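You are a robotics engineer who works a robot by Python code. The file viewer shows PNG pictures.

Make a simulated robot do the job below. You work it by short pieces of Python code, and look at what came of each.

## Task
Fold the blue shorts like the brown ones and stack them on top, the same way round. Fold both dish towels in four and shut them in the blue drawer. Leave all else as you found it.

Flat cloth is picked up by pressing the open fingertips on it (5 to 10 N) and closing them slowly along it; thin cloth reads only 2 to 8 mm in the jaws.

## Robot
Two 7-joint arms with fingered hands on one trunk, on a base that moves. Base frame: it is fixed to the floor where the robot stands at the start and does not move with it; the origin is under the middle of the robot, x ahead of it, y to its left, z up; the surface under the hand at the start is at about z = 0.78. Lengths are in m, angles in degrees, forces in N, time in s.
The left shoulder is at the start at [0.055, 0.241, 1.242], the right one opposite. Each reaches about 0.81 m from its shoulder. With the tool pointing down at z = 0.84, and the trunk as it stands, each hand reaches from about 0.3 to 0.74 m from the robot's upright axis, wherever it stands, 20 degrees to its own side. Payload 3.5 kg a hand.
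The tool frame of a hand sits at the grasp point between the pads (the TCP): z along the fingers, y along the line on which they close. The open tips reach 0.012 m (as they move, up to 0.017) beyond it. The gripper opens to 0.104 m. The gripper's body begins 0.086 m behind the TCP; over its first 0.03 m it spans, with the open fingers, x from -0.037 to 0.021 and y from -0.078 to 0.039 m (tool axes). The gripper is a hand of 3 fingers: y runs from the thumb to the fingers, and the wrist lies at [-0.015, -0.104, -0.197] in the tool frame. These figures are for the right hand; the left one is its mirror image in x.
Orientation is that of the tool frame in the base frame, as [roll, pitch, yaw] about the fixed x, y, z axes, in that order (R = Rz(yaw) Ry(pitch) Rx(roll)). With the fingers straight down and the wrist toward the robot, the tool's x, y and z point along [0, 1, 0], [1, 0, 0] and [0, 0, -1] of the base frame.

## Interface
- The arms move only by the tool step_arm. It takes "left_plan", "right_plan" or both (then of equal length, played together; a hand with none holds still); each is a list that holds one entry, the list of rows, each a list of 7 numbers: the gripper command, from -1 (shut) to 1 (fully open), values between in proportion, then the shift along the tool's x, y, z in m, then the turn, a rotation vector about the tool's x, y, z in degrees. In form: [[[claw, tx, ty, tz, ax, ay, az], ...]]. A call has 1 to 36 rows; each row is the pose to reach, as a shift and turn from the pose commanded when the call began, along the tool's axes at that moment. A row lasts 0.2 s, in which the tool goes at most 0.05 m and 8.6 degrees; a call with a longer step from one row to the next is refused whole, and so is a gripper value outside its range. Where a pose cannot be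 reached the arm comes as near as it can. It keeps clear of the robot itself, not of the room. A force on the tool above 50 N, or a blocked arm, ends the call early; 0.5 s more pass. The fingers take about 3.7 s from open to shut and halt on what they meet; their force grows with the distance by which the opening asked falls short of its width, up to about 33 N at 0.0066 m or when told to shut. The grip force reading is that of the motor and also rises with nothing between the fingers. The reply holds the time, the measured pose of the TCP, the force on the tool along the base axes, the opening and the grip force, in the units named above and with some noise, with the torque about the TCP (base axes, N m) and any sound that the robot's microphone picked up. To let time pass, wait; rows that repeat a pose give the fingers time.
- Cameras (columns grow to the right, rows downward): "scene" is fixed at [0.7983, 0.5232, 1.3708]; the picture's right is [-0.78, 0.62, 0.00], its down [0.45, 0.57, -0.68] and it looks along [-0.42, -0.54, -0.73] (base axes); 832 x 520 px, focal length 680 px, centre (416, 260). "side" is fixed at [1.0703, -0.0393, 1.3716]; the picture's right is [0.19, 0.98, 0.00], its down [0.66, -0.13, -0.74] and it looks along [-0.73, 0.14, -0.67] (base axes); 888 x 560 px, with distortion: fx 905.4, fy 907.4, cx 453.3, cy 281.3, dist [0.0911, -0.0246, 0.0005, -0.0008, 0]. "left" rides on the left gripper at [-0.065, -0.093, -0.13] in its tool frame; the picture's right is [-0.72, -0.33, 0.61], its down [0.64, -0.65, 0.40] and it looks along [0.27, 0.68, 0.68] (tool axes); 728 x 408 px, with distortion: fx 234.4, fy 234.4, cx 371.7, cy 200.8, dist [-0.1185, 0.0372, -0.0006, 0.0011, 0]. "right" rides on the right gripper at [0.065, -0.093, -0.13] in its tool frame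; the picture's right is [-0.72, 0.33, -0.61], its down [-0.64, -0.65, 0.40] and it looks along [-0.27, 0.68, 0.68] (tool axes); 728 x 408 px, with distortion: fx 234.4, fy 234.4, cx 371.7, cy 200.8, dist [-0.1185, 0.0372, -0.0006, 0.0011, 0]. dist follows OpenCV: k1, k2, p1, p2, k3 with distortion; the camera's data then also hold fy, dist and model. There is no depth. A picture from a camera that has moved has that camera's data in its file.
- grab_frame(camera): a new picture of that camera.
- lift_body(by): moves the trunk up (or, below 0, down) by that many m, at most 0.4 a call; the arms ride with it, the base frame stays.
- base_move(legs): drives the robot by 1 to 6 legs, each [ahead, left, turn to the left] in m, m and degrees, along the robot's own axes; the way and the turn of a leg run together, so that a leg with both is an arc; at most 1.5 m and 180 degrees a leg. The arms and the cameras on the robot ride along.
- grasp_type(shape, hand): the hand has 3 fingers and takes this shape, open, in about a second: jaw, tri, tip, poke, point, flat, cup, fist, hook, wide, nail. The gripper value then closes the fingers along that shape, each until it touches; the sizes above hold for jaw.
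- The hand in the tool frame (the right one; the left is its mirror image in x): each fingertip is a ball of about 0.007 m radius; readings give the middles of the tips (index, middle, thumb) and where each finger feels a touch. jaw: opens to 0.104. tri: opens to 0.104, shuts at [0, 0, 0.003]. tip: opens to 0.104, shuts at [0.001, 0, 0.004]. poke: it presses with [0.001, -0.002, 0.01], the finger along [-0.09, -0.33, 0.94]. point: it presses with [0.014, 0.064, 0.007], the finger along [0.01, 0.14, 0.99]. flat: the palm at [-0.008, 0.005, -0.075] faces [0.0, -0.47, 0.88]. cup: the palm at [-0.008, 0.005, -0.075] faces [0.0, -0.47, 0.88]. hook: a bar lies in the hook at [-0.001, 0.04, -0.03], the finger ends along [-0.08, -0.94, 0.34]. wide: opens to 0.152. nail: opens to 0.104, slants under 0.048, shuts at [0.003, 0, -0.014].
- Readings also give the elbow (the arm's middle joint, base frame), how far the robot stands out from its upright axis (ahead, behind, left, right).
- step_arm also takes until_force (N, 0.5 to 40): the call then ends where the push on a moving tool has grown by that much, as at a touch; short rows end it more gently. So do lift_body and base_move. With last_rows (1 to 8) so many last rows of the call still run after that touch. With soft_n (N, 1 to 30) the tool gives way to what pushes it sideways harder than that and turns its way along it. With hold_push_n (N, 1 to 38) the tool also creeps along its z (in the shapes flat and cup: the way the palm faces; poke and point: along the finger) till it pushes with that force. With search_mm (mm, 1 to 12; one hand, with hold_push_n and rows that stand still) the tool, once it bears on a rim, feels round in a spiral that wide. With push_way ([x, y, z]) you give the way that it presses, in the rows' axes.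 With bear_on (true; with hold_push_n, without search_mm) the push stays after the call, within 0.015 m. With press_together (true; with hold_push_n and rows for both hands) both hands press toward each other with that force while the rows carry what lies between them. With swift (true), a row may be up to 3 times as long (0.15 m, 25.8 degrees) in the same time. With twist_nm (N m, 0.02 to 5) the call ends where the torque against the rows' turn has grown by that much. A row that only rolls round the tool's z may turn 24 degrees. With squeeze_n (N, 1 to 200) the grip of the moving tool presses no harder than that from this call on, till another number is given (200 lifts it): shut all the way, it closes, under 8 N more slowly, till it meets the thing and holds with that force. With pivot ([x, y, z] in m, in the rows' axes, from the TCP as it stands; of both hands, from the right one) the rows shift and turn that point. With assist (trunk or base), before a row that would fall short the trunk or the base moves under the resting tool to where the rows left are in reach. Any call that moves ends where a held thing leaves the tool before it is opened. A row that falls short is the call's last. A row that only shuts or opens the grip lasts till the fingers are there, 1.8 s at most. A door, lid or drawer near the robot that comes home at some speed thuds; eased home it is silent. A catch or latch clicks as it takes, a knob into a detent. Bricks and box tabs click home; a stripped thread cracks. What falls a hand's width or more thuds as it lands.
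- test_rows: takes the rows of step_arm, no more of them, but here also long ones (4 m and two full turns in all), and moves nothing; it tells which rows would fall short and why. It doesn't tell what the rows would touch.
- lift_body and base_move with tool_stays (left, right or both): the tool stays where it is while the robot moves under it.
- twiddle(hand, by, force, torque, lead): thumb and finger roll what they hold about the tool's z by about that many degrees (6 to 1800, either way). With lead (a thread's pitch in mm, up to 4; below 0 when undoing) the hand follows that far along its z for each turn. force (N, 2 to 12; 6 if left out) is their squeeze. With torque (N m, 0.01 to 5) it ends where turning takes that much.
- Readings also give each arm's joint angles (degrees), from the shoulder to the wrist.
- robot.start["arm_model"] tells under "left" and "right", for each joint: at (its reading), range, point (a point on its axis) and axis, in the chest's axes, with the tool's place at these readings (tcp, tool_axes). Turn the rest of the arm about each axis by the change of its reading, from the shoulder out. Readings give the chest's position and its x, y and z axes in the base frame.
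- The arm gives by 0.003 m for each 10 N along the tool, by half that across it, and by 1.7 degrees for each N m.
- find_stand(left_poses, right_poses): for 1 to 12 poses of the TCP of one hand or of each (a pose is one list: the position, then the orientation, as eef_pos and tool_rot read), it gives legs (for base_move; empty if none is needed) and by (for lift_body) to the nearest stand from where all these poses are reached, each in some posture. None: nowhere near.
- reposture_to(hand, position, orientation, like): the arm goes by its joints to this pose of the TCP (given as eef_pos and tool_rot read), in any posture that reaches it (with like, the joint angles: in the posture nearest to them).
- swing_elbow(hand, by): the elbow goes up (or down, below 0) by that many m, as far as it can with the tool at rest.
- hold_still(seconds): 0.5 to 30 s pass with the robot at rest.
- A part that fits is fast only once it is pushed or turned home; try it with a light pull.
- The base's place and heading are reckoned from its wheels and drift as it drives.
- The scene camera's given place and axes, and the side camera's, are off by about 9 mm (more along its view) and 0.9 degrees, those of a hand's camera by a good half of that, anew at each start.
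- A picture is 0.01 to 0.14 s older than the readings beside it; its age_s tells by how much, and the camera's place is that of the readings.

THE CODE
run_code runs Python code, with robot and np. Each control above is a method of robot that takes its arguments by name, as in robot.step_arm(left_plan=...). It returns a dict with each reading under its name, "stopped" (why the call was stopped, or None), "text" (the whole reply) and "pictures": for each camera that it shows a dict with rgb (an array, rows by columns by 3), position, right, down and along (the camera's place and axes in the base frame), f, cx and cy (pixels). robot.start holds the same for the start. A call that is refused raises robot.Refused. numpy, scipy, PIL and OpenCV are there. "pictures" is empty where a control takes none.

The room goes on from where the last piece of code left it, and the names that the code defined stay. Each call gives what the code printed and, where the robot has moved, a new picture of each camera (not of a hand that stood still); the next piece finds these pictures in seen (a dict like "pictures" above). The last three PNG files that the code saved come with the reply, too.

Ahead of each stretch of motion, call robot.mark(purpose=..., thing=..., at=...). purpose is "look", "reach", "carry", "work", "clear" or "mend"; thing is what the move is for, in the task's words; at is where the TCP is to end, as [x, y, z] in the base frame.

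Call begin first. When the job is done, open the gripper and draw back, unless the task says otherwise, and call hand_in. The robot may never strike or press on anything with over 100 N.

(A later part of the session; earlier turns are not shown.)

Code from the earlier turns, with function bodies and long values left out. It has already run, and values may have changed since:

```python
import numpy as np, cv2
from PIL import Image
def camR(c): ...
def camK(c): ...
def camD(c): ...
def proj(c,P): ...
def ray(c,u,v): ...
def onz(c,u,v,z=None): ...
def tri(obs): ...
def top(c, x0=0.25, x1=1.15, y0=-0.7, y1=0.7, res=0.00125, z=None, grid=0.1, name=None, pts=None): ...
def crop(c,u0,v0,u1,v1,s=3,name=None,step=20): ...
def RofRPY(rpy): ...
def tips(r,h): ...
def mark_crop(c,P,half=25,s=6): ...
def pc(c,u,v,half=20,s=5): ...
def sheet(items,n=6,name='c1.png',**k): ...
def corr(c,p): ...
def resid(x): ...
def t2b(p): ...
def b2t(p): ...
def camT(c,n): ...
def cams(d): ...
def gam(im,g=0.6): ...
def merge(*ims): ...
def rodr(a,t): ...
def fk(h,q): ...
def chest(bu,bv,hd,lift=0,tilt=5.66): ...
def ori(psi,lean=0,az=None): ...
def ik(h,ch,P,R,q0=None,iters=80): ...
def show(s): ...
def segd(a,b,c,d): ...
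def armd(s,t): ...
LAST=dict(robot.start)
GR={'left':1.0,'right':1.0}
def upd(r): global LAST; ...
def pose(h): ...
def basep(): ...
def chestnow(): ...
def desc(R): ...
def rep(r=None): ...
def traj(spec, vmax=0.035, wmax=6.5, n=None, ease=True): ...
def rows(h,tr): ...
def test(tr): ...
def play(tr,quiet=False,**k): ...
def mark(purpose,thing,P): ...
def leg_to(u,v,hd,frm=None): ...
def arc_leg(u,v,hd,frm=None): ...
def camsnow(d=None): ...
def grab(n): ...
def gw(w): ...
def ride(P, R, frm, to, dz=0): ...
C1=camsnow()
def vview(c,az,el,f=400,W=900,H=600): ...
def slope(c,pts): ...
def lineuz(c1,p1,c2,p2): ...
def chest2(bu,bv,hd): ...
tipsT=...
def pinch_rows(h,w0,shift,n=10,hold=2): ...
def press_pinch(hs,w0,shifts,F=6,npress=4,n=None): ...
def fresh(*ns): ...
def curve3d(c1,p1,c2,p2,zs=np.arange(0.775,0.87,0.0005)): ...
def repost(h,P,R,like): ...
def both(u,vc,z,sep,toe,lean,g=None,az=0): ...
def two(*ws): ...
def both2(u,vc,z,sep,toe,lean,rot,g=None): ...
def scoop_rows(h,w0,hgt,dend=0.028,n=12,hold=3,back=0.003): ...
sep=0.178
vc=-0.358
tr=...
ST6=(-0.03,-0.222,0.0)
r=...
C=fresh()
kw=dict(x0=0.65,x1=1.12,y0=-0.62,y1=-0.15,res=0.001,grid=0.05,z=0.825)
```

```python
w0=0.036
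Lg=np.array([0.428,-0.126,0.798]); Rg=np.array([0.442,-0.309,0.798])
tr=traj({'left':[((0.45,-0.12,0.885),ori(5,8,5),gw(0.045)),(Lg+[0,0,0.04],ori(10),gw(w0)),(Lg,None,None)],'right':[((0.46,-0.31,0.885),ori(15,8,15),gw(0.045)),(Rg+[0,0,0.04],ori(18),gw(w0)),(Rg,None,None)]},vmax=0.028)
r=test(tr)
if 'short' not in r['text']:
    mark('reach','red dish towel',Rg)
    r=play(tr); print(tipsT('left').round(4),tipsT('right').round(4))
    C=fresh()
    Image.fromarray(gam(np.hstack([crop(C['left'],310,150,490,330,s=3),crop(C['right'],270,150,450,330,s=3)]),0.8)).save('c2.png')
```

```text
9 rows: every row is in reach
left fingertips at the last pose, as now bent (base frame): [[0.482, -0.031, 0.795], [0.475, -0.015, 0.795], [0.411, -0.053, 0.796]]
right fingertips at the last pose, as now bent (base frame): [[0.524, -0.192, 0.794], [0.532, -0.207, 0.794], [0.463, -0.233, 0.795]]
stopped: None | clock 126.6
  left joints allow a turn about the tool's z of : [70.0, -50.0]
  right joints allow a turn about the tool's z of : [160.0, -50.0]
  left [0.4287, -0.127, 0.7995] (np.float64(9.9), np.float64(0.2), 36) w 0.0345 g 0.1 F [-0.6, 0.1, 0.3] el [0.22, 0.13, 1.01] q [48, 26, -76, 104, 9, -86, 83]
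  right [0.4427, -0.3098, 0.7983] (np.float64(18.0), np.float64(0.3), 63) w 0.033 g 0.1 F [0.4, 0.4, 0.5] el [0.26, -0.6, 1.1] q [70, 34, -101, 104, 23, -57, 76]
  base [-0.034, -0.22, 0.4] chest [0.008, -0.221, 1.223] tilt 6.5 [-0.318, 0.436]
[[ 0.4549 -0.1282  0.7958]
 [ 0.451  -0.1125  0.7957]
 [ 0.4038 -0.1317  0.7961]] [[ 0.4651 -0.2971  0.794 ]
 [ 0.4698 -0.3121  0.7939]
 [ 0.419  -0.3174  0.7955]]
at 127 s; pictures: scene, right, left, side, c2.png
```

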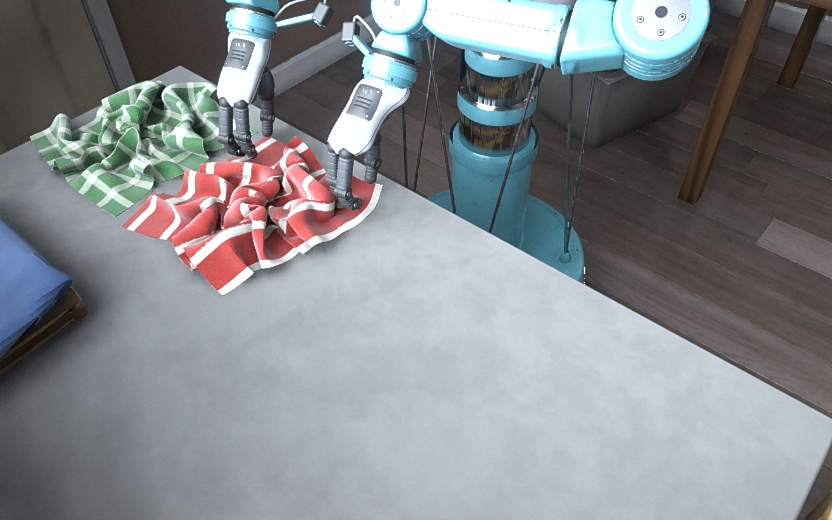

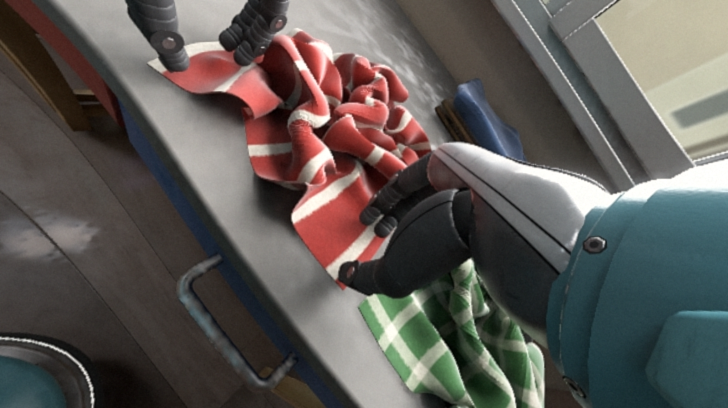

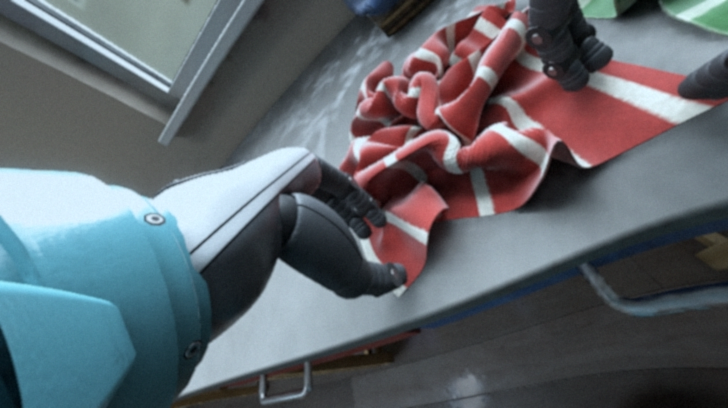

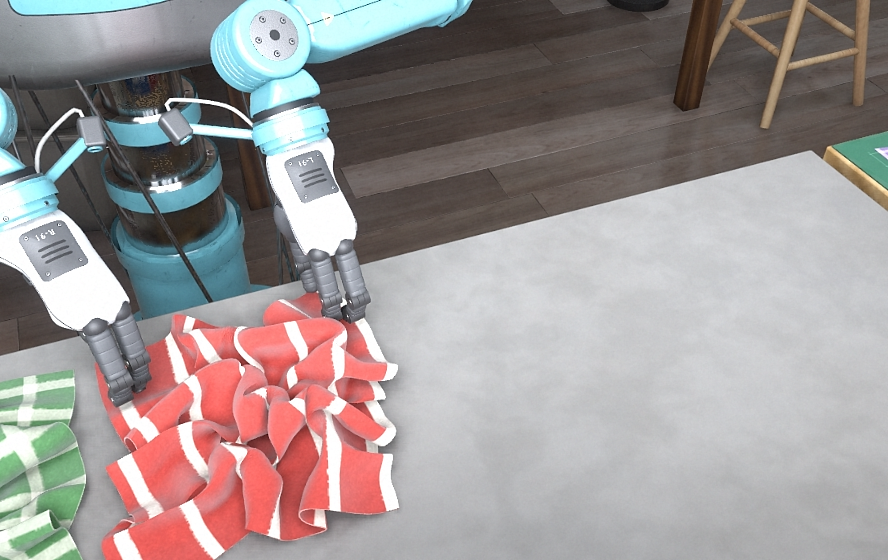

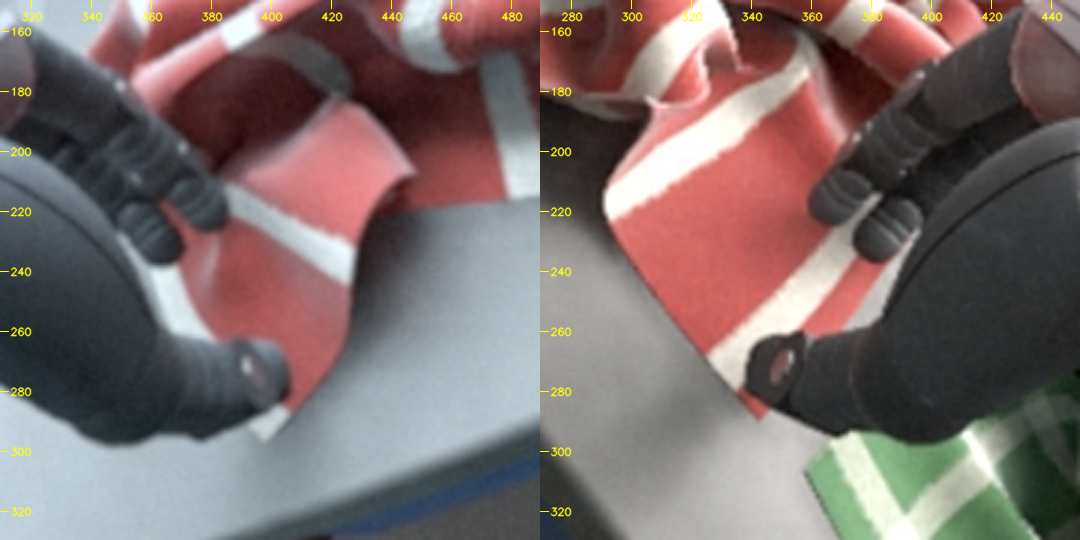

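```python
def press_pinch(hs,w0,shifts,F=6,npress=4,n=None,tilt=0.0):
    n=n or int(np.ceil(w0/0.0042))
    pl={}
    for h,s in zip(hs,shifts):
        rs=[[gw(w0),0,0,0,0,0,0]]*npress+pinch_rows(h,w0,s,n)[0]
        pl[h+'_plan']=[[list(a[:4])+[-tilt,0,0] for a in rs]]
    r=upd(robot.step_arm(**pl,hold_push_n=F))
    for h in hs: GR[h]=-1
    rep(r)
    for h in hs: print(h,'tips tool',LAST[h+'_fingertips'],'\n',tipsT(h).round(4).tolist())
    return r
def closeups(name='c2.png',g=0.8):
    global C
    C=fresh()
    Image.fromarray(gam(np.hstack([crop(C['left'],310,150,490,330,s=3),crop(C['right'],270,150,450,330,s=3)]),g)).save(name)
mark('work','red dish towel',Rg)
r=press_pinch(['left','right'],w0,[0.0,0.0],F=6,tilt=1.2)
closeups()
```

```text
stopped: stopped in row 7 (right hand): the held thing left the tool; the commanded pose is now the measured one | clock 129.0
  left_mean force : [-0.63, 0.12, 2.82]
  right_mean force : [-0.34, -0.34, 3.94]
  left joints allow a turn about the tool's z of : [70.0, -110.0]
  right joints allow a turn about the tool's z of : [160.0, -50.0]
  stopped in row 7 (right hand) : the held thing left the tool; the commanded pose is now the measured one
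  left [0.4297, -0.127, 0.793] (np.float64(9.9), np.float64(1.5), -1) w 0.0216 g 0.1 F [0.7, 0.6, 5.0] el [0.21, 0.13, 1.01] q [47, 26, -77, 104, 7, -84, 84]
  right [0.4436, -0.3092, 0.7927] (np.float64(18.0), np.float64(1.4), 22) w 0.0201 g 0.0 F [1.1, 0.8, 3.1] el [0.26, -0.6, 1.09] q [68, 34, -100, 103, 20, -56, 77]
  base [-0.034, -0.22, 0.4] chest [0.007, -0.221, 1.224] tilt 6.5 [-0.317, 0.437]
left tips tool [[-0.0063, 0.0176, 0.0046], [0.0118, 0.0193, 0.0045], [0.0, -0.0181, 0.0032]] 
 [[0.4482, -0.1302, 0.7889], [0.4468, -0.1121, 0.7889], [0.412, -0.1301, 0.7893]]
right tips tool [[0.0054, 0.0179, 0.0046], [-0.0109, 0.0181, 0.0035], [-0.0002, -0.0168, 0.0029]] 
 [[0.459, -0.2985, 0.7885], [0.4642, -0.314, 0.7896], [0.4277, -0.3146, 0.7894]]
at 130 s; pictures: scene, right, left, side, c2.png
```

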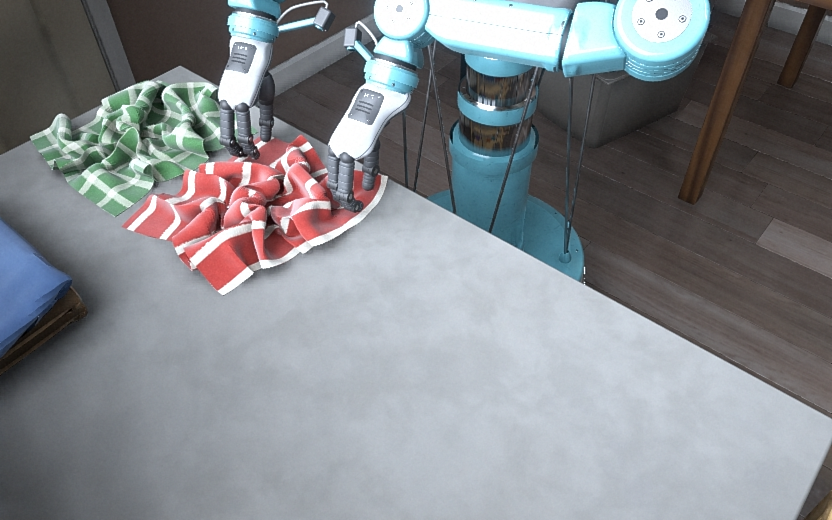

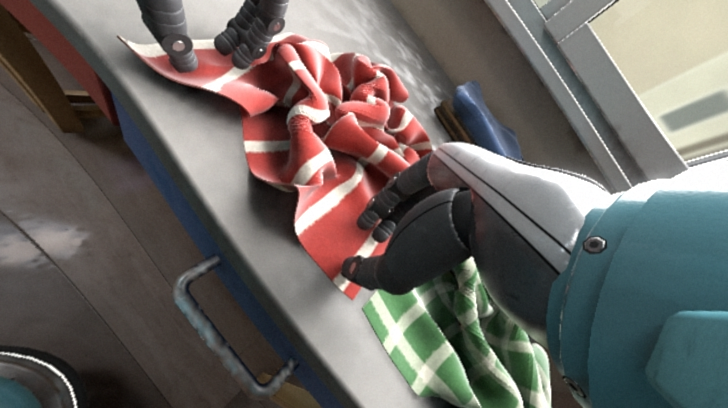

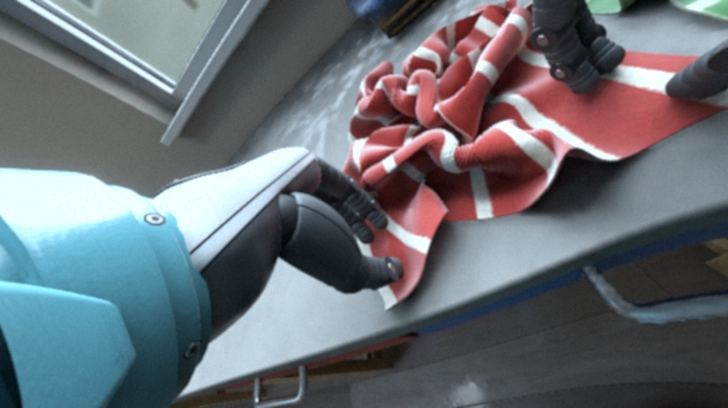

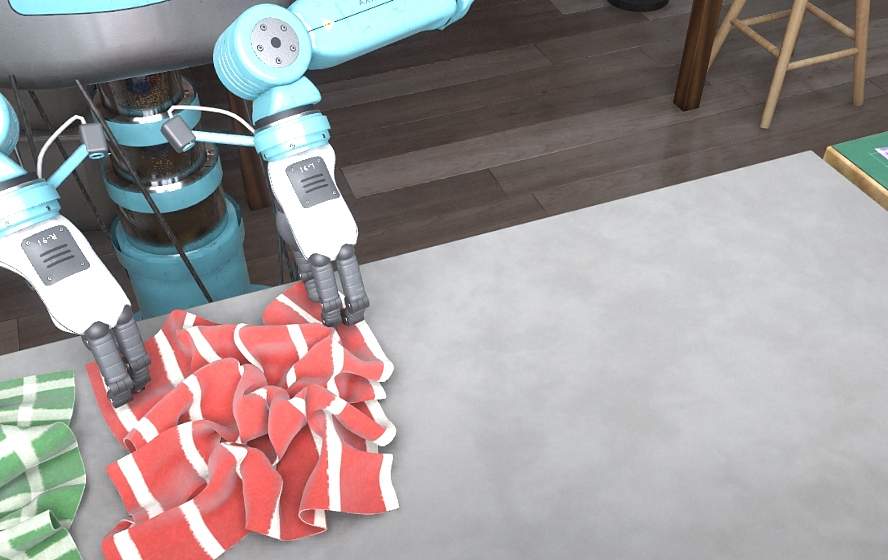

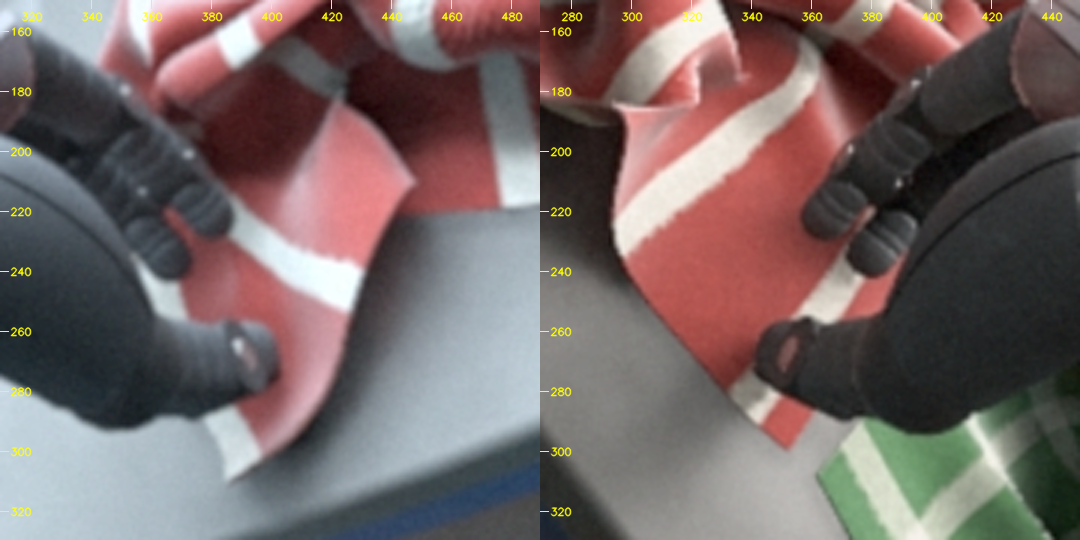

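```python
def load(h):
    p,R=pose(h); F=b2t(LAST[h+'_contact_force']); T=b2t(LAST[h+'_torque'])
    Ft,Tt=R.T@F,R.T@T
    return Ft.round(1).tolist(),Tt.round(3).tolist(),'cop y %.3f x %.3f'%(Tt[0]/Ft[2],-Tt[1]/Ft[2])
for h in ('left','right'): print(h,load(h))
print(r['text'])
kw=dict(x0=0.35,x1=0.55,y0=-0.38,y1=-0.06,res=0.0005,grid=0.05,z=0.782)
Image.fromarray(gam(np.hstack([top(C['left'],**kw),top(C['right'],**kw)]),0.8)).save('c1.png')
```

```text
left ([0.4, 0.9, -5.0], [-0.035, -0.047, 0.029], 'cop y 0.007 x -0.009')
right ([0.4, 1.4, -3.1], [0.054, -0.016, 0.03], 'cop y -0.018 x -0.005')
clock: 129.0
left_eef_pos: [0.4464, -0.0388, 0.793]
left_tool_rot: [178.5, 0.3, 111.4]
left_contact_force: [0.6, 0.7, 5.0]
left_mean force: [-0.63, 0.12, 2.82]
left_torque: [-0.03, -0.05, -0.03]
left_width: 0.0216
left_grip_force: 0.1
left_shape: jaw
left_fingertips: [[-0.0063, 0.0176, 0.0046], [0.0118, 0.0193, 0.0045], [0.0, -0.0181, 0.0032]]
left_joint angles: [47.0, 26.2, -76.7, 103.8, 6.9, -84.3, 84.2]
left_elbow: [0.185, 0.169, 1.01]
right_eef_pos: [0.4963, -0.2146, 0.7927]
right_tool_rot: [178.6, -0.1, 119.5]
right_contact_force: [0.9, 1.0, 3.1]
right_mean force: [-0.34, -0.34, 3.94]
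right_torque: [-0.04, 0.04, -0.03]
right_width: 0.0201
right_grip_force: 0.0
right_shape: jaw
right_fingertips: [[0.0054, 0.0179, 0.0046], [-0.0109, 0.0181, 0.0035], [-0.0002, -0.0168, 0.0029]]
right_joint angles: [68.2, 33.8, -100.5, 103.0, 19.8, -56.2, 77.3]
right_elbow: [0.377, -0.54, 1.09]
left joints allow a turn about the tool's z of: [70.0, -110.0]
right joints allow a turn about the tool's z of: [160.0, -50.0]
trunk travel left (down, up): [-0.317, 0.437]
robot x, y, heading: [0.0111, -0.2226, 11.9]
stands out: [0.54, 0.24, 0.41, 0.45]
chest position: [0.0514, -0.2151, 1.2235]
chest axes: [[0.9725, 0.2037, -0.1132], [-0.205, 0.9788, -0.0001], [0.1108, 0.0233, 0.9936]]
stopped in row 7 (right hand): the held thing left the tool; the commanded pose is now the measured one
at 130 s; pictures: c1.png
```

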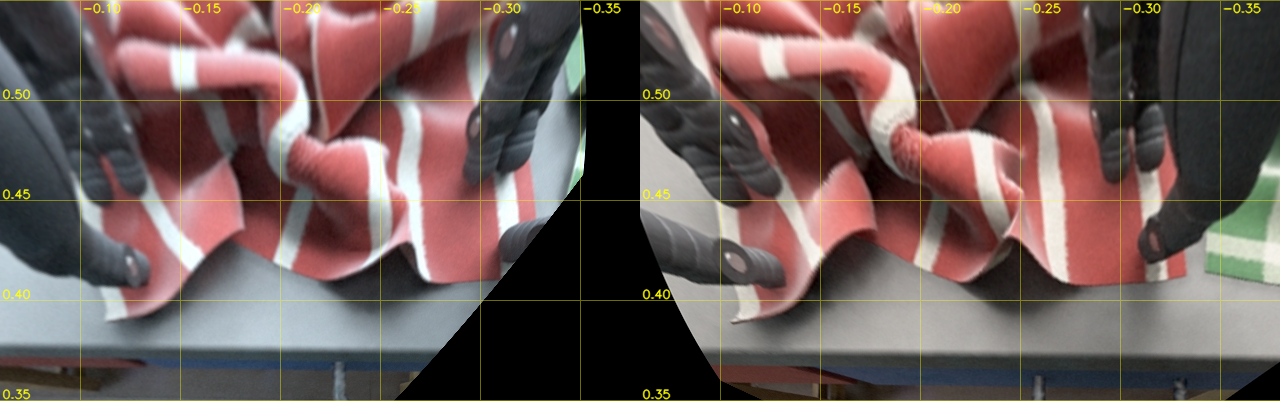

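```python
w0=0.056; GR.update(left=gw(0.021),right=gw(0.021))
Lg=np.array([0.429,-0.121,0.796]); Rg=np.array([0.446,-0.309,0.796])
tr=traj({'left':[((0.43,-0.126,0.804),ori(8,1.3,8),gw(0.023)),(Lg+[0,0,0.009],ori(3,1.3,3),gw(w0)),(Lg,None,None)],'right':[((0.444,-0.309,0.804),ori(17,1.3,17),gw(0.023)),(Rg+[0,0,0.009],ori(15,1.3,15),gw(w0)),(Rg,None,None)]},vmax=0.008)
mark('mend','red dish towel',Rg)
r=play(tr)
g=gw(w0)
r=upd(robot.step_arm(left_plan=[[[g,0,0,0,0,0,0]]*5],right_plan=[[[g,0,0,0,0,0,0]]*5],hold_push_n=8)); rep(r)
print(tipsT('left').round(4),tipsT('right').round(4))
for h in ('left','right'): print(h,load(h))
closeups()
```

```text
stopped: None | clock 132.5
  left joints allow a turn about the tool's z of : [70.0, -60.0]
  right joints allow a turn about the tool's z of : [150.0, -50.0]
  left [0.4289, -0.1209, 0.7932] (np.float64(2.9), np.float64(1.1), 8) w 0.0543 g 0.1 F [-0.7, 0.1, 0.5] el [0.21, 0.14, 1.02] q [48, 30, -77, 106, 9, -79, 79]
  right [0.4455, -0.3091, 0.7944] (np.float64(14.9), np.float64(0.9), 15) w 0.0534 g 0.1 F [0.2, 0.2, 0.2] el [0.26, -0.6, 1.09] q [68, 33, -99, 103, 20, -59, 79]
  base [-0.034, -0.22, 0.4] chest [0.008, -0.221, 1.223] tilt 6.5 [-0.317, 0.437]
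stopped: None | clock 133.7
  left_mean force : [-0.45, 0.05, 7.1]
  right_mean force : [0.22, -0.31, 6.27]
  right_touch : [None, None, [0.0033, -0.0397, 0.0111]]
  left joints allow a turn about the tool's z of : [70.0, -120.0]
  right joints allow a turn about the tool's z of : [150.0, -50.0]
  left [0.4293, -0.1212, 0.793] (np.float64(2.9), np.float64(0.8), -4) w 0.0573 g 0.0 F [-0.5, 0.2, 9.2] el [0.21, 0.14, 1.02] q [48, 30, -77, 105, 10, -79, 78]
  right [0.4459, -0.309, 0.7921] (np.float64(15.0), np.float64(1.0), 15) w 0.0555 g 0.0 F [0.8, -0.5, 7.8] el [0.26, -0.6, 1.09] q [67, 33, -99, 102, 20, -59, 79]
  base [-0.034, -0.22, 0.4] chest [0.007, -0.221, 1.224] tilt 6.5 [-0.317, 0.437]
[[ 0.464  -0.1254  0.7896]
 [ 0.4633 -0.1088  0.7891]
 [ 0.3931 -0.1229  0.79  ]] [[ 0.4781 -0.2943  0.7887]
 [ 0.4837 -0.3102  0.7883]
 [ 0.4112 -0.3181  0.7885]]
left ([0.2, -0.3, -9.2], [0.296, 0.014, -0.01], 'cop y -0.032 x 0.002')
right ([-0.7, 0.8, -7.8], [0.215, -0.072, 0.009], 'cop y -0.028 x -0.009')
at 134 s; pictures: scene, right, left, side, c2.png
```

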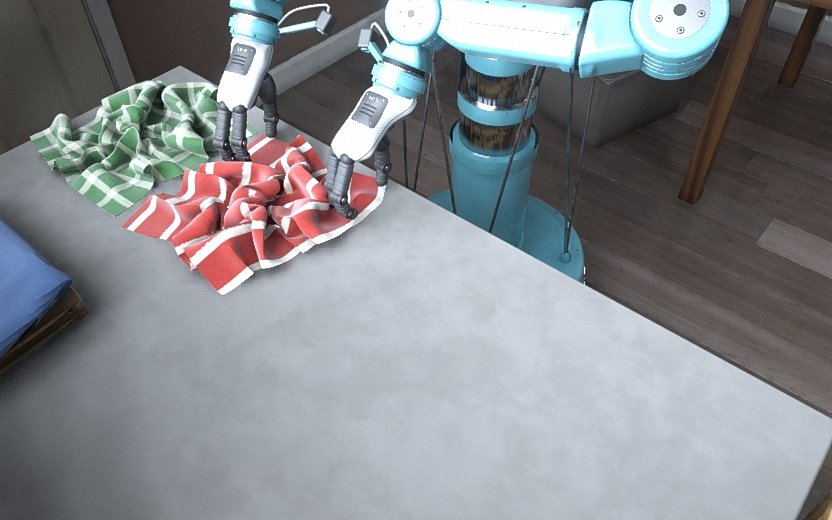

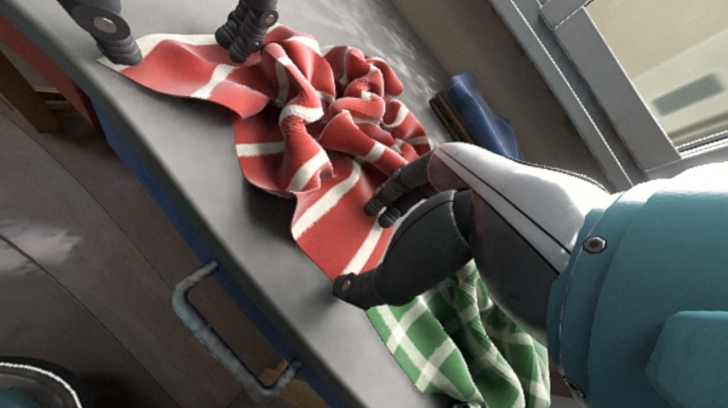

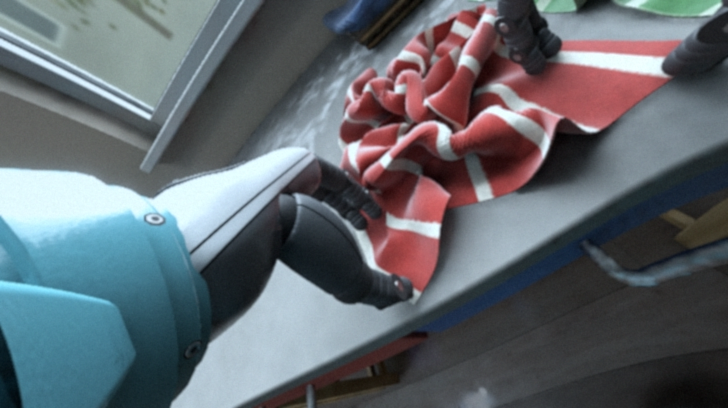

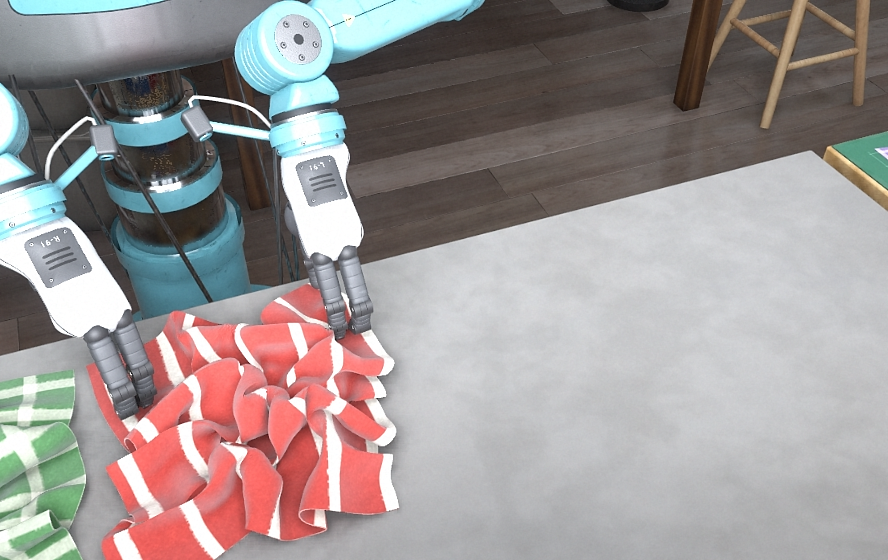

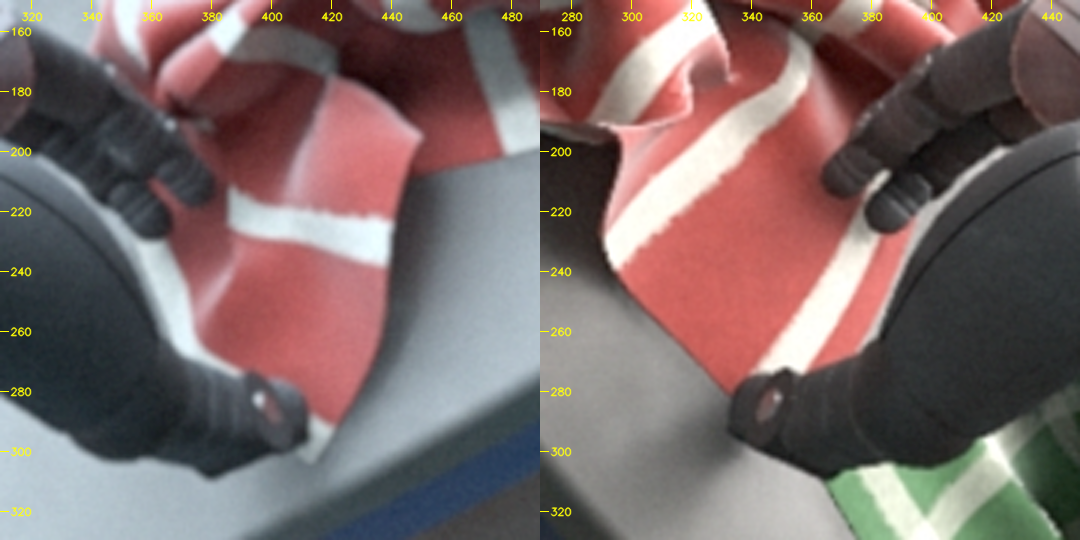

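```python
def level_close(hs,w0,F=8,npress=2,lean0=0.3,lean1=2.0,shift=0.0,step=0.004,hold=2):
    n=int(np.ceil(w0/step)); pl={}
    for h in hs:
        p,R=pose(h); y=R[:,1]; l=np.degrees(np.arcsin(y[2])); yh=y*[1,1,0]; d=R.T@(yh/np.linalg.norm(yh))*shift
        rs=[[gw(w0),0,0,0,-(lean0-l),0,0]]*npress
        for i in range(1,n+1):
            f=i/n; rs.append([gw(w0*(1-f))]+(d*f).tolist()+[-(lean0+(lean1-lean0)*f*f-l),0,0])
        pl[h+'_plan']=[rs+[rs[-1]]*hold]
    r=upd(robot.step_arm(**pl,hold_push_n=F))
    for h in hs: GR[h]=-1 if not r['stopped'] else gw(LAST[h+'_width'])
    rep(r)
    for h in hs: print(h,'tips tool',LAST[h+'_fingertips'],load(h))
    return r
r=level_close(['left','right'],w0,F=8,lean0=0.4,lean1=2.5)
closeups()
```

```text
stopped: stopped in row 4 (right hand): the held thing left the tool; the commanded pose is now the measured one | clock 135.4
  left joints allow a turn about the tool's z of : [70.0, -60.0]
  right joints allow a turn about the tool's z of : [150.0, -50.0]
  stopped in row 4 (right hand) : the held thing left the tool; the commanded pose is now the measured one
  left [0.4295, -0.1205, 0.7915] (np.float64(2.9), np.float64(0.9), -3) w 0.024 g 7.2 F [0.1, -0.0, 3.7] el [0.21, 0.14, 1.02] q [47, 30, -77, 105, 9, -78, 78]
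  right [0.4471, -0.3083, 0.793] (np.float64(15.0), np.float64(0.9), 2) w 0.0462 g 0.1 F [1.6, 0.5, 3.6] el [0.26, -0.6, 1.09] q [68, 33, -99, 102, 20, -59, 78]
  base [-0.034, -0.22, 0.4] chest [0.008, -0.221, 1.223] tilt 6.5 [-0.317, 0.437]
left tips tool [[-0.0059, 0.0159, 0.0027], [0.0114, 0.0192, 0.0033], [-0.0016, -0.0135, 0.0014]] ([-0.0, 0.2, -3.7], [-0.148, -0.027, -0.01], 'cop y 0.040 x -0.007')
right tips tool [[0.0056, 0.0335, 0.0044], [-0.0113, 0.0324, 0.0038], [-0.0002, -0.0297, 0.0026]] ([0.0, 1.8, -3.6], [0.09, -0.001, 0.03], 'cop y -0.025 x -0.000')
at 136 s; pictures: scene, right, left, side, c2.png
```

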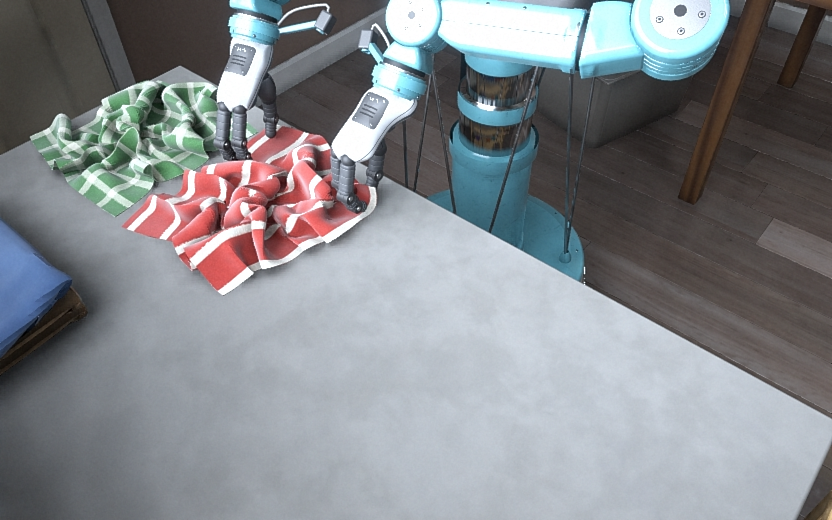

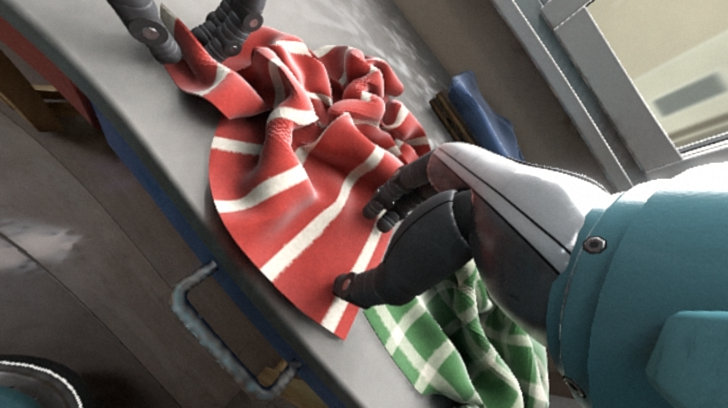

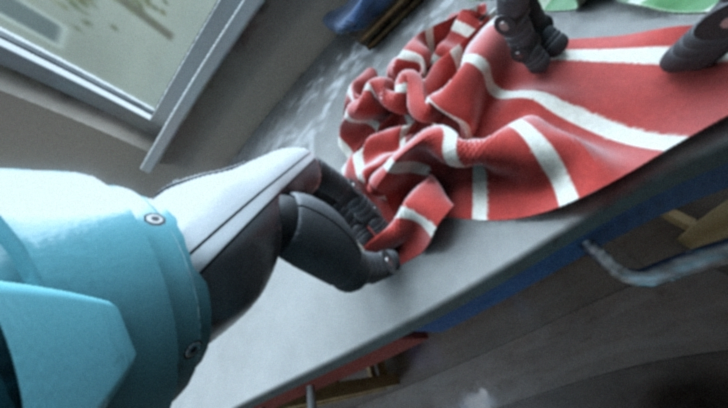

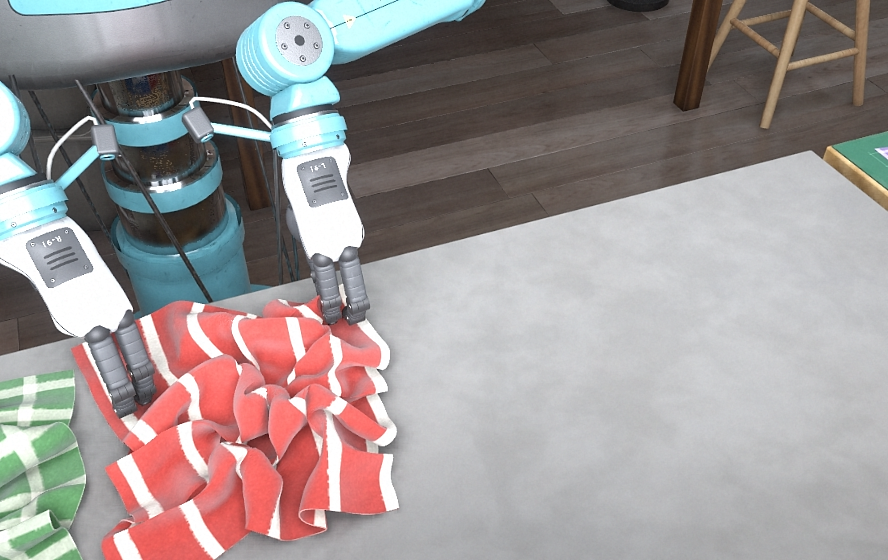

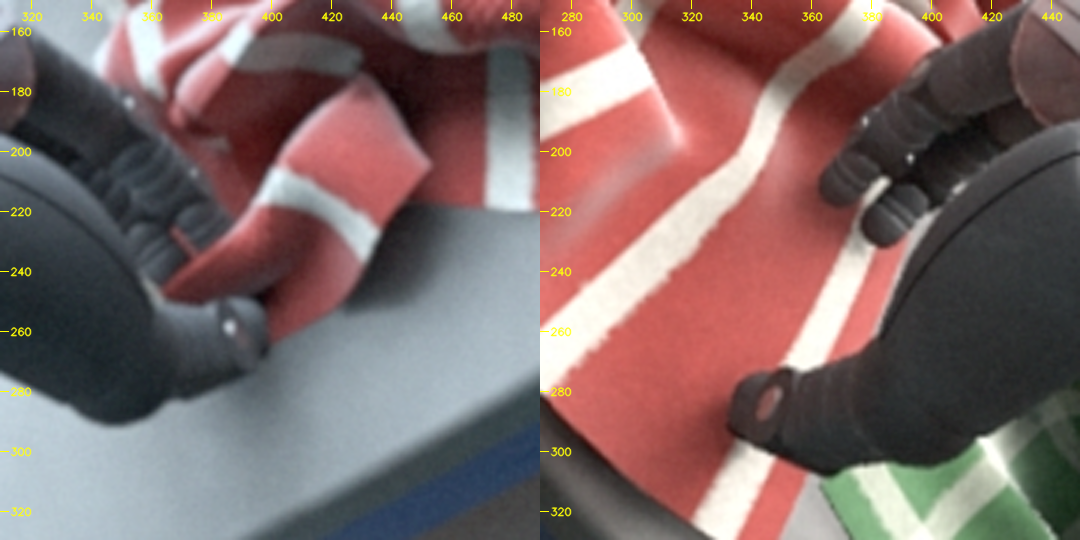

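```python
kw=dict(x0=0.35,x1=0.55,y0=-0.38,y1=-0.06,res=0.0005,grid=0.05,z=0.782)
Image.fromarray(gam(np.hstack([top(C['right'],**kw),top(C['side'],**kw)]),0.8)).save('c1.png')
print(onz(C['right'],343,340,0.782),onz(C['side'],73,347,0.782))
mark('work','red dish towel',pose('left')[0])
r=level_close(['left'],0.022,F=5,npress=0,lean0=1.5,lean1=2.5,hold=2)
```

```text
[ 0.39029946 -0.34211207  0.782     ] [ 0.39021619 -0.34196555  0.782     ]
stopped: None | clock 137.7
  left_mean force : [-1.0, 0.77, 5.94]
  right_mean force : [-0.43, -0.79, 4.56]
  left joints allow a turn about the tool's z of : [70.0, -80.0]
  left [0.4295, -0.1206, 0.7915] (np.float64(2.8), np.float64(2.5), 3) w 0.0048 g 32.8 F [-0.7, 1.3, 5.6] el [0.21, 0.15, 1.01] q [47, 30, -77, 106, 7, -78, 79]
  right [0.4457, -0.3086, 0.7927] (np.float64(15.1), np.float64(0.6), -3) w 0.0489 g 0.0 F [-0.7, -0.9, 4.3] el [0.26, -0.6, 1.09] q [68, 33, -99, 102, 21, -59, 78]
  base [-0.034, -0.22, 0.4] chest [0.007, -0.221, 1.224] tilt 6.5 [-0.317, 0.437]
left tips tool [[-0.0055, 0.0086, 0.0032], [0.0107, 0.0046, 0.0018], [-0.0019, -0.0048, 0.0015]] ([1.3, -0.4, -5.6], [-0.153, -0.007, -0.03], 'cop y 0.027 x -0.001')
at 138 s; pictures: scene, left, side, c1.png
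```

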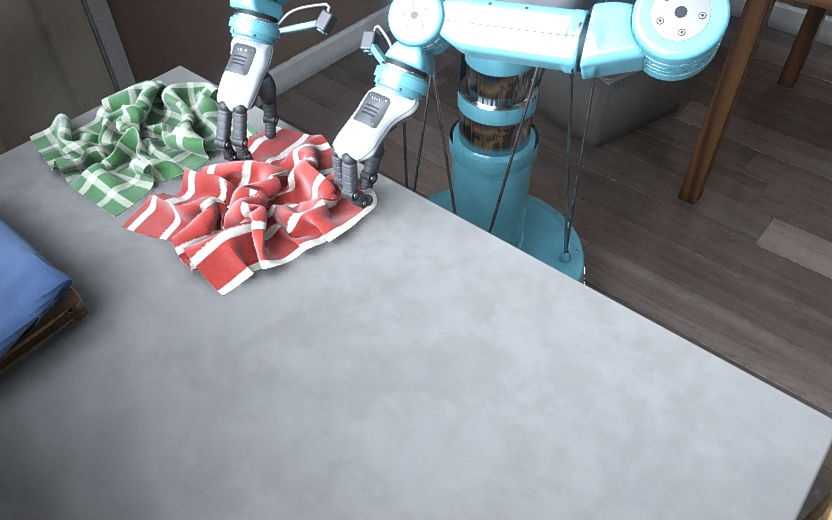

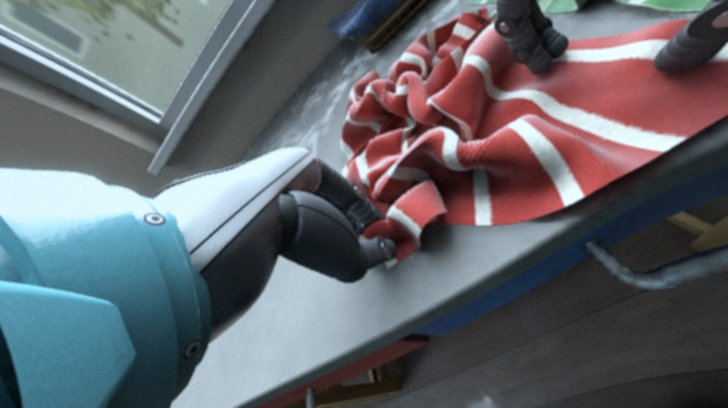

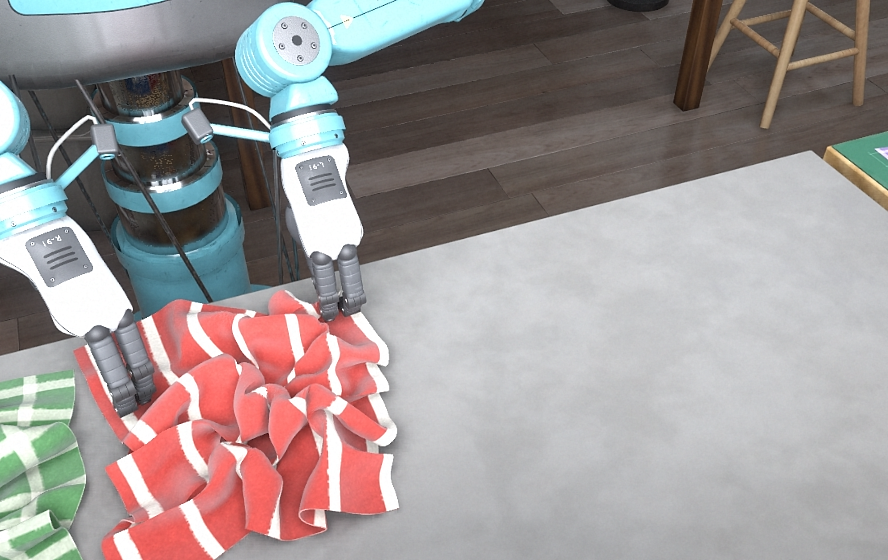

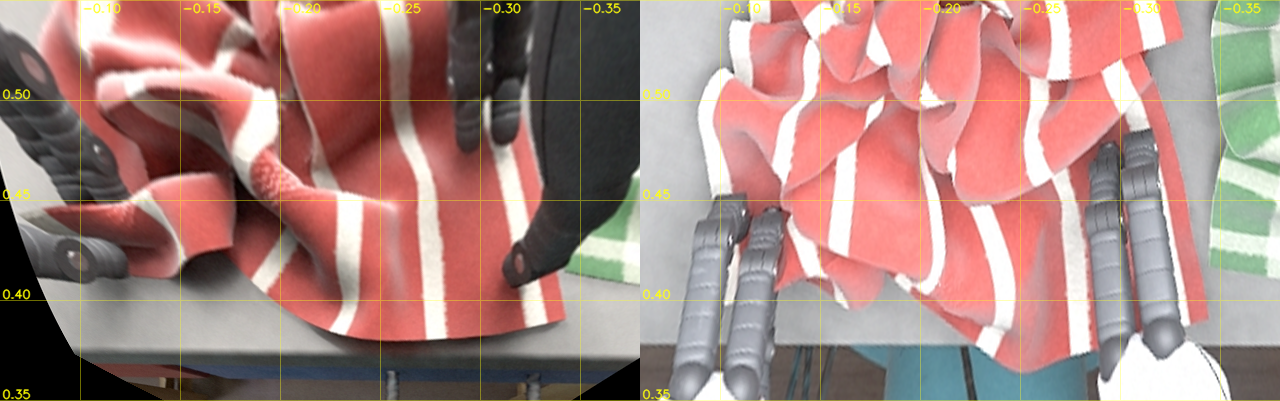

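```python
w0=0.058; GR['right']=gw(0.049)
Rg=np.array([0.432,-0.3165,0.795])
tr=traj({'right':[((0.445,-0.309,0.803),ori(15,1.3,15),gw(0.051)),(Rg+[0,0,0.008],None,gw(w0)),(Rg,None,None)]},vmax=0.009)
mark('mend','red dish towel',Rg)
r=play(tr,quiet=True)
r=upd(robot.step_arm(right_plan=[[[gw(w0),0,0,0,0,0,0]]*4],hold_push_n=8)); rep(r); print(tipsT('right').round(4),load('right'))
mark('work','red dish towel',Rg)
r=level_close(['right'],w0,F=8,npress=0,lean0=1.2,lean1=3.0,step=0.0035)
closeups()
```

```text
stopped: None | clock 140.7
  left_mean force : [-0.28, 0.28, 6.81]
  right_mean force : [1.1, 0.4, 6.59]
  right joints allow a turn about the tool's z of : [140.0, -50.0]
  left [0.4301, -0.121, 0.7924] (np.float64(2.8), np.float64(2.6), 1) w 0.0 g 33.5 F [-0.4, 0.5, 7.0] el [0.21, 0.15, 1.01] q [47, 30, -77, 106, 7, -78, 79]
  right [0.4328, -0.3158, 0.7933] (np.float64(15.1), np.float64(1.0), 21) w 0.0591 g 0.1 F [1.3, 0.5, 7.9] el [0.25, -0.61, 1.08] q [66, 35, -99, 106, 18, -60, 79]
  base [-0.034, -0.22, 0.4] chest [0.007, -0.221, 1.224] tilt 6.5 [-0.317, 0.437]
[[ 0.465  -0.301   0.79  ]
 [ 0.4707 -0.3172  0.79  ]
 [ 0.3968 -0.3249  0.7904]] ([0.2, 1.6, -7.9], [0.322, 0.004, 0.021], 'cop y -0.041 x 0.001')
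stopped: None | clock 145.2
  left_mean force : [0.04, 0.3, 6.52]
  right_mean force : [0.4, 0.58, 8.76]
  right joints allow a turn about the tool's z of : [130.0, -60.0]
  left [0.4301, -0.1211, 0.7924] (np.float64(2.8), np.float64(2.6), 1) w 0.0 g 33.2 F [0.3, 0.5, 6.7] el [0.21, 0.15, 1.01] q [47, 30, -77, 106, 7, -78, 79]
  right [0.4338, -0.3157, 0.7918] (np.float64(14.8), np.float64(3.7), 19) w 0.0027 g 33.2 F [0.7, 0.4, 8.6] el [0.25, -0.61, 1.08] q [64, 36, -98, 106, 14, -60, 81]
  base [-0.034, -0.22, 0.4] chest [0.007, -0.221, 1.224] tilt 6.5 [-0.317, 0.437]
right tips tool [[0.0069, 0.0087, 0.0032], [-0.0113, 0.0038, 0.0015], [0.0008, -0.0026, 0.0005]] ([0.2, 1.3, -8.5], [0.031, 0.003, 0.02], 'cop y -0.004 x 0.000')
at 145 s; pictures: scene, right, left, side, c2.png
```

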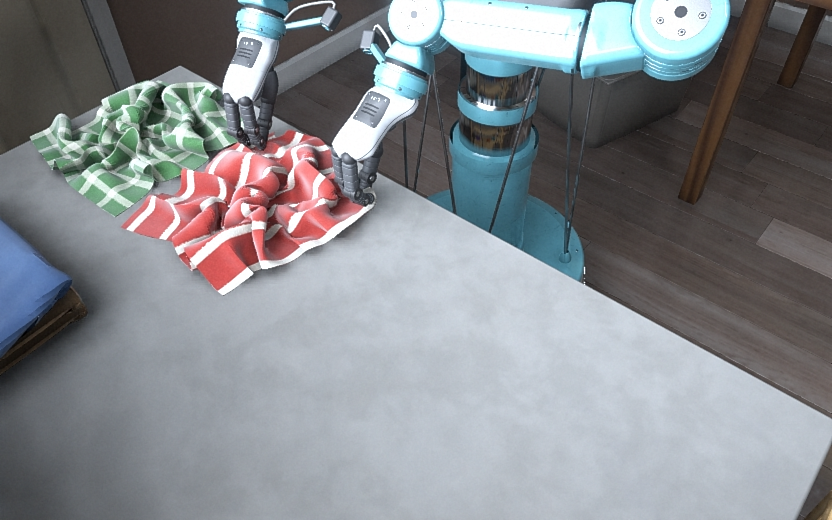

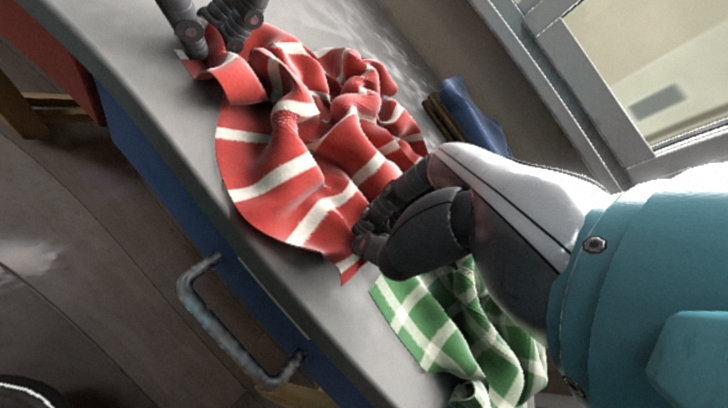

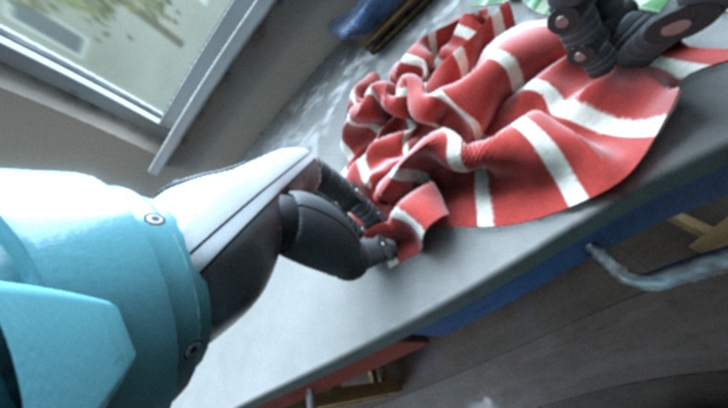

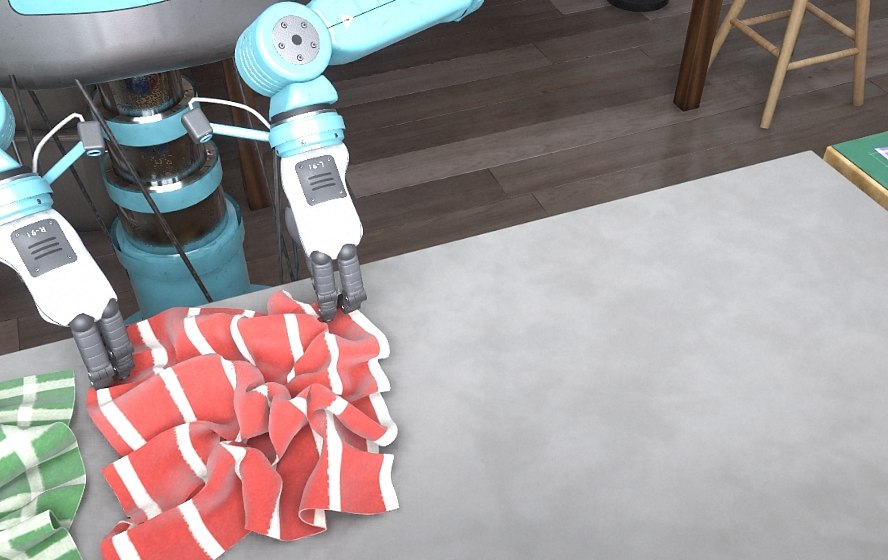

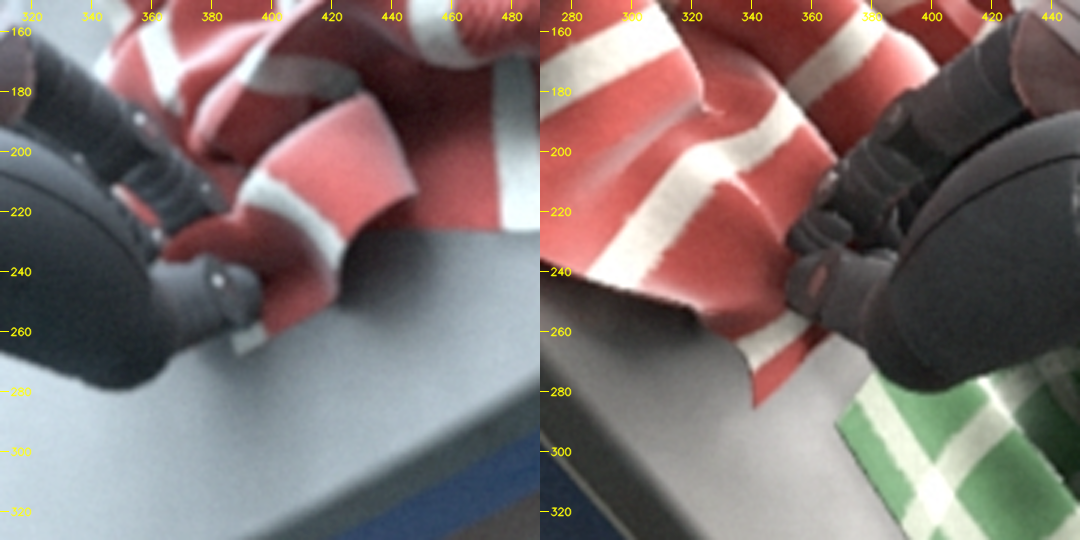

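```python
tr=traj({'left':[((0.435,-0.112,0.83),ori(0,5,0),None),((0.45,-0.05,0.92),ori(-8,12,0),None)],'right':[((0.437,-0.313,0.83),ori(15,6,10),None),((0.45,-0.29,0.92),ori(15,12,0),None)]},vmax=0.02)
mark('carry','red dish towel',(0.45,-0.29,0.92))
r=play(tr)
```

```text
stopped: None | clock 147.7
  left joints allow a turn about the tool's z of : [240.0, -50.0]
  right joints allow a turn about the tool's z of : [100.0, -60.0]
  left [0.4493, -0.0497, 0.917] (np.float64(-7.9), np.float64(11.6), 1) w 0.0 g 33.1 F [-0.9, -0.9, -0.3] el [0.19, 0.23, 1.09] q [56, 50, -71, 126, 17, -74, 68]
  right [0.4494, -0.2903, 0.9158] (np.float64(15.3), np.float64(11.8), -2) w 0.0 g 32.6 F [0.4, -0.3, -0.7] el [0.27, -0.61, 1.12] q [74, 34, -93, 120, 18, -77, 78]
  base [-0.034, -0.22, 0.4] chest [0.008, -0.221, 1.223] tilt 6.6 [-0.317, 0.437]
at 148 s; pictures: scene, right, left, side
```

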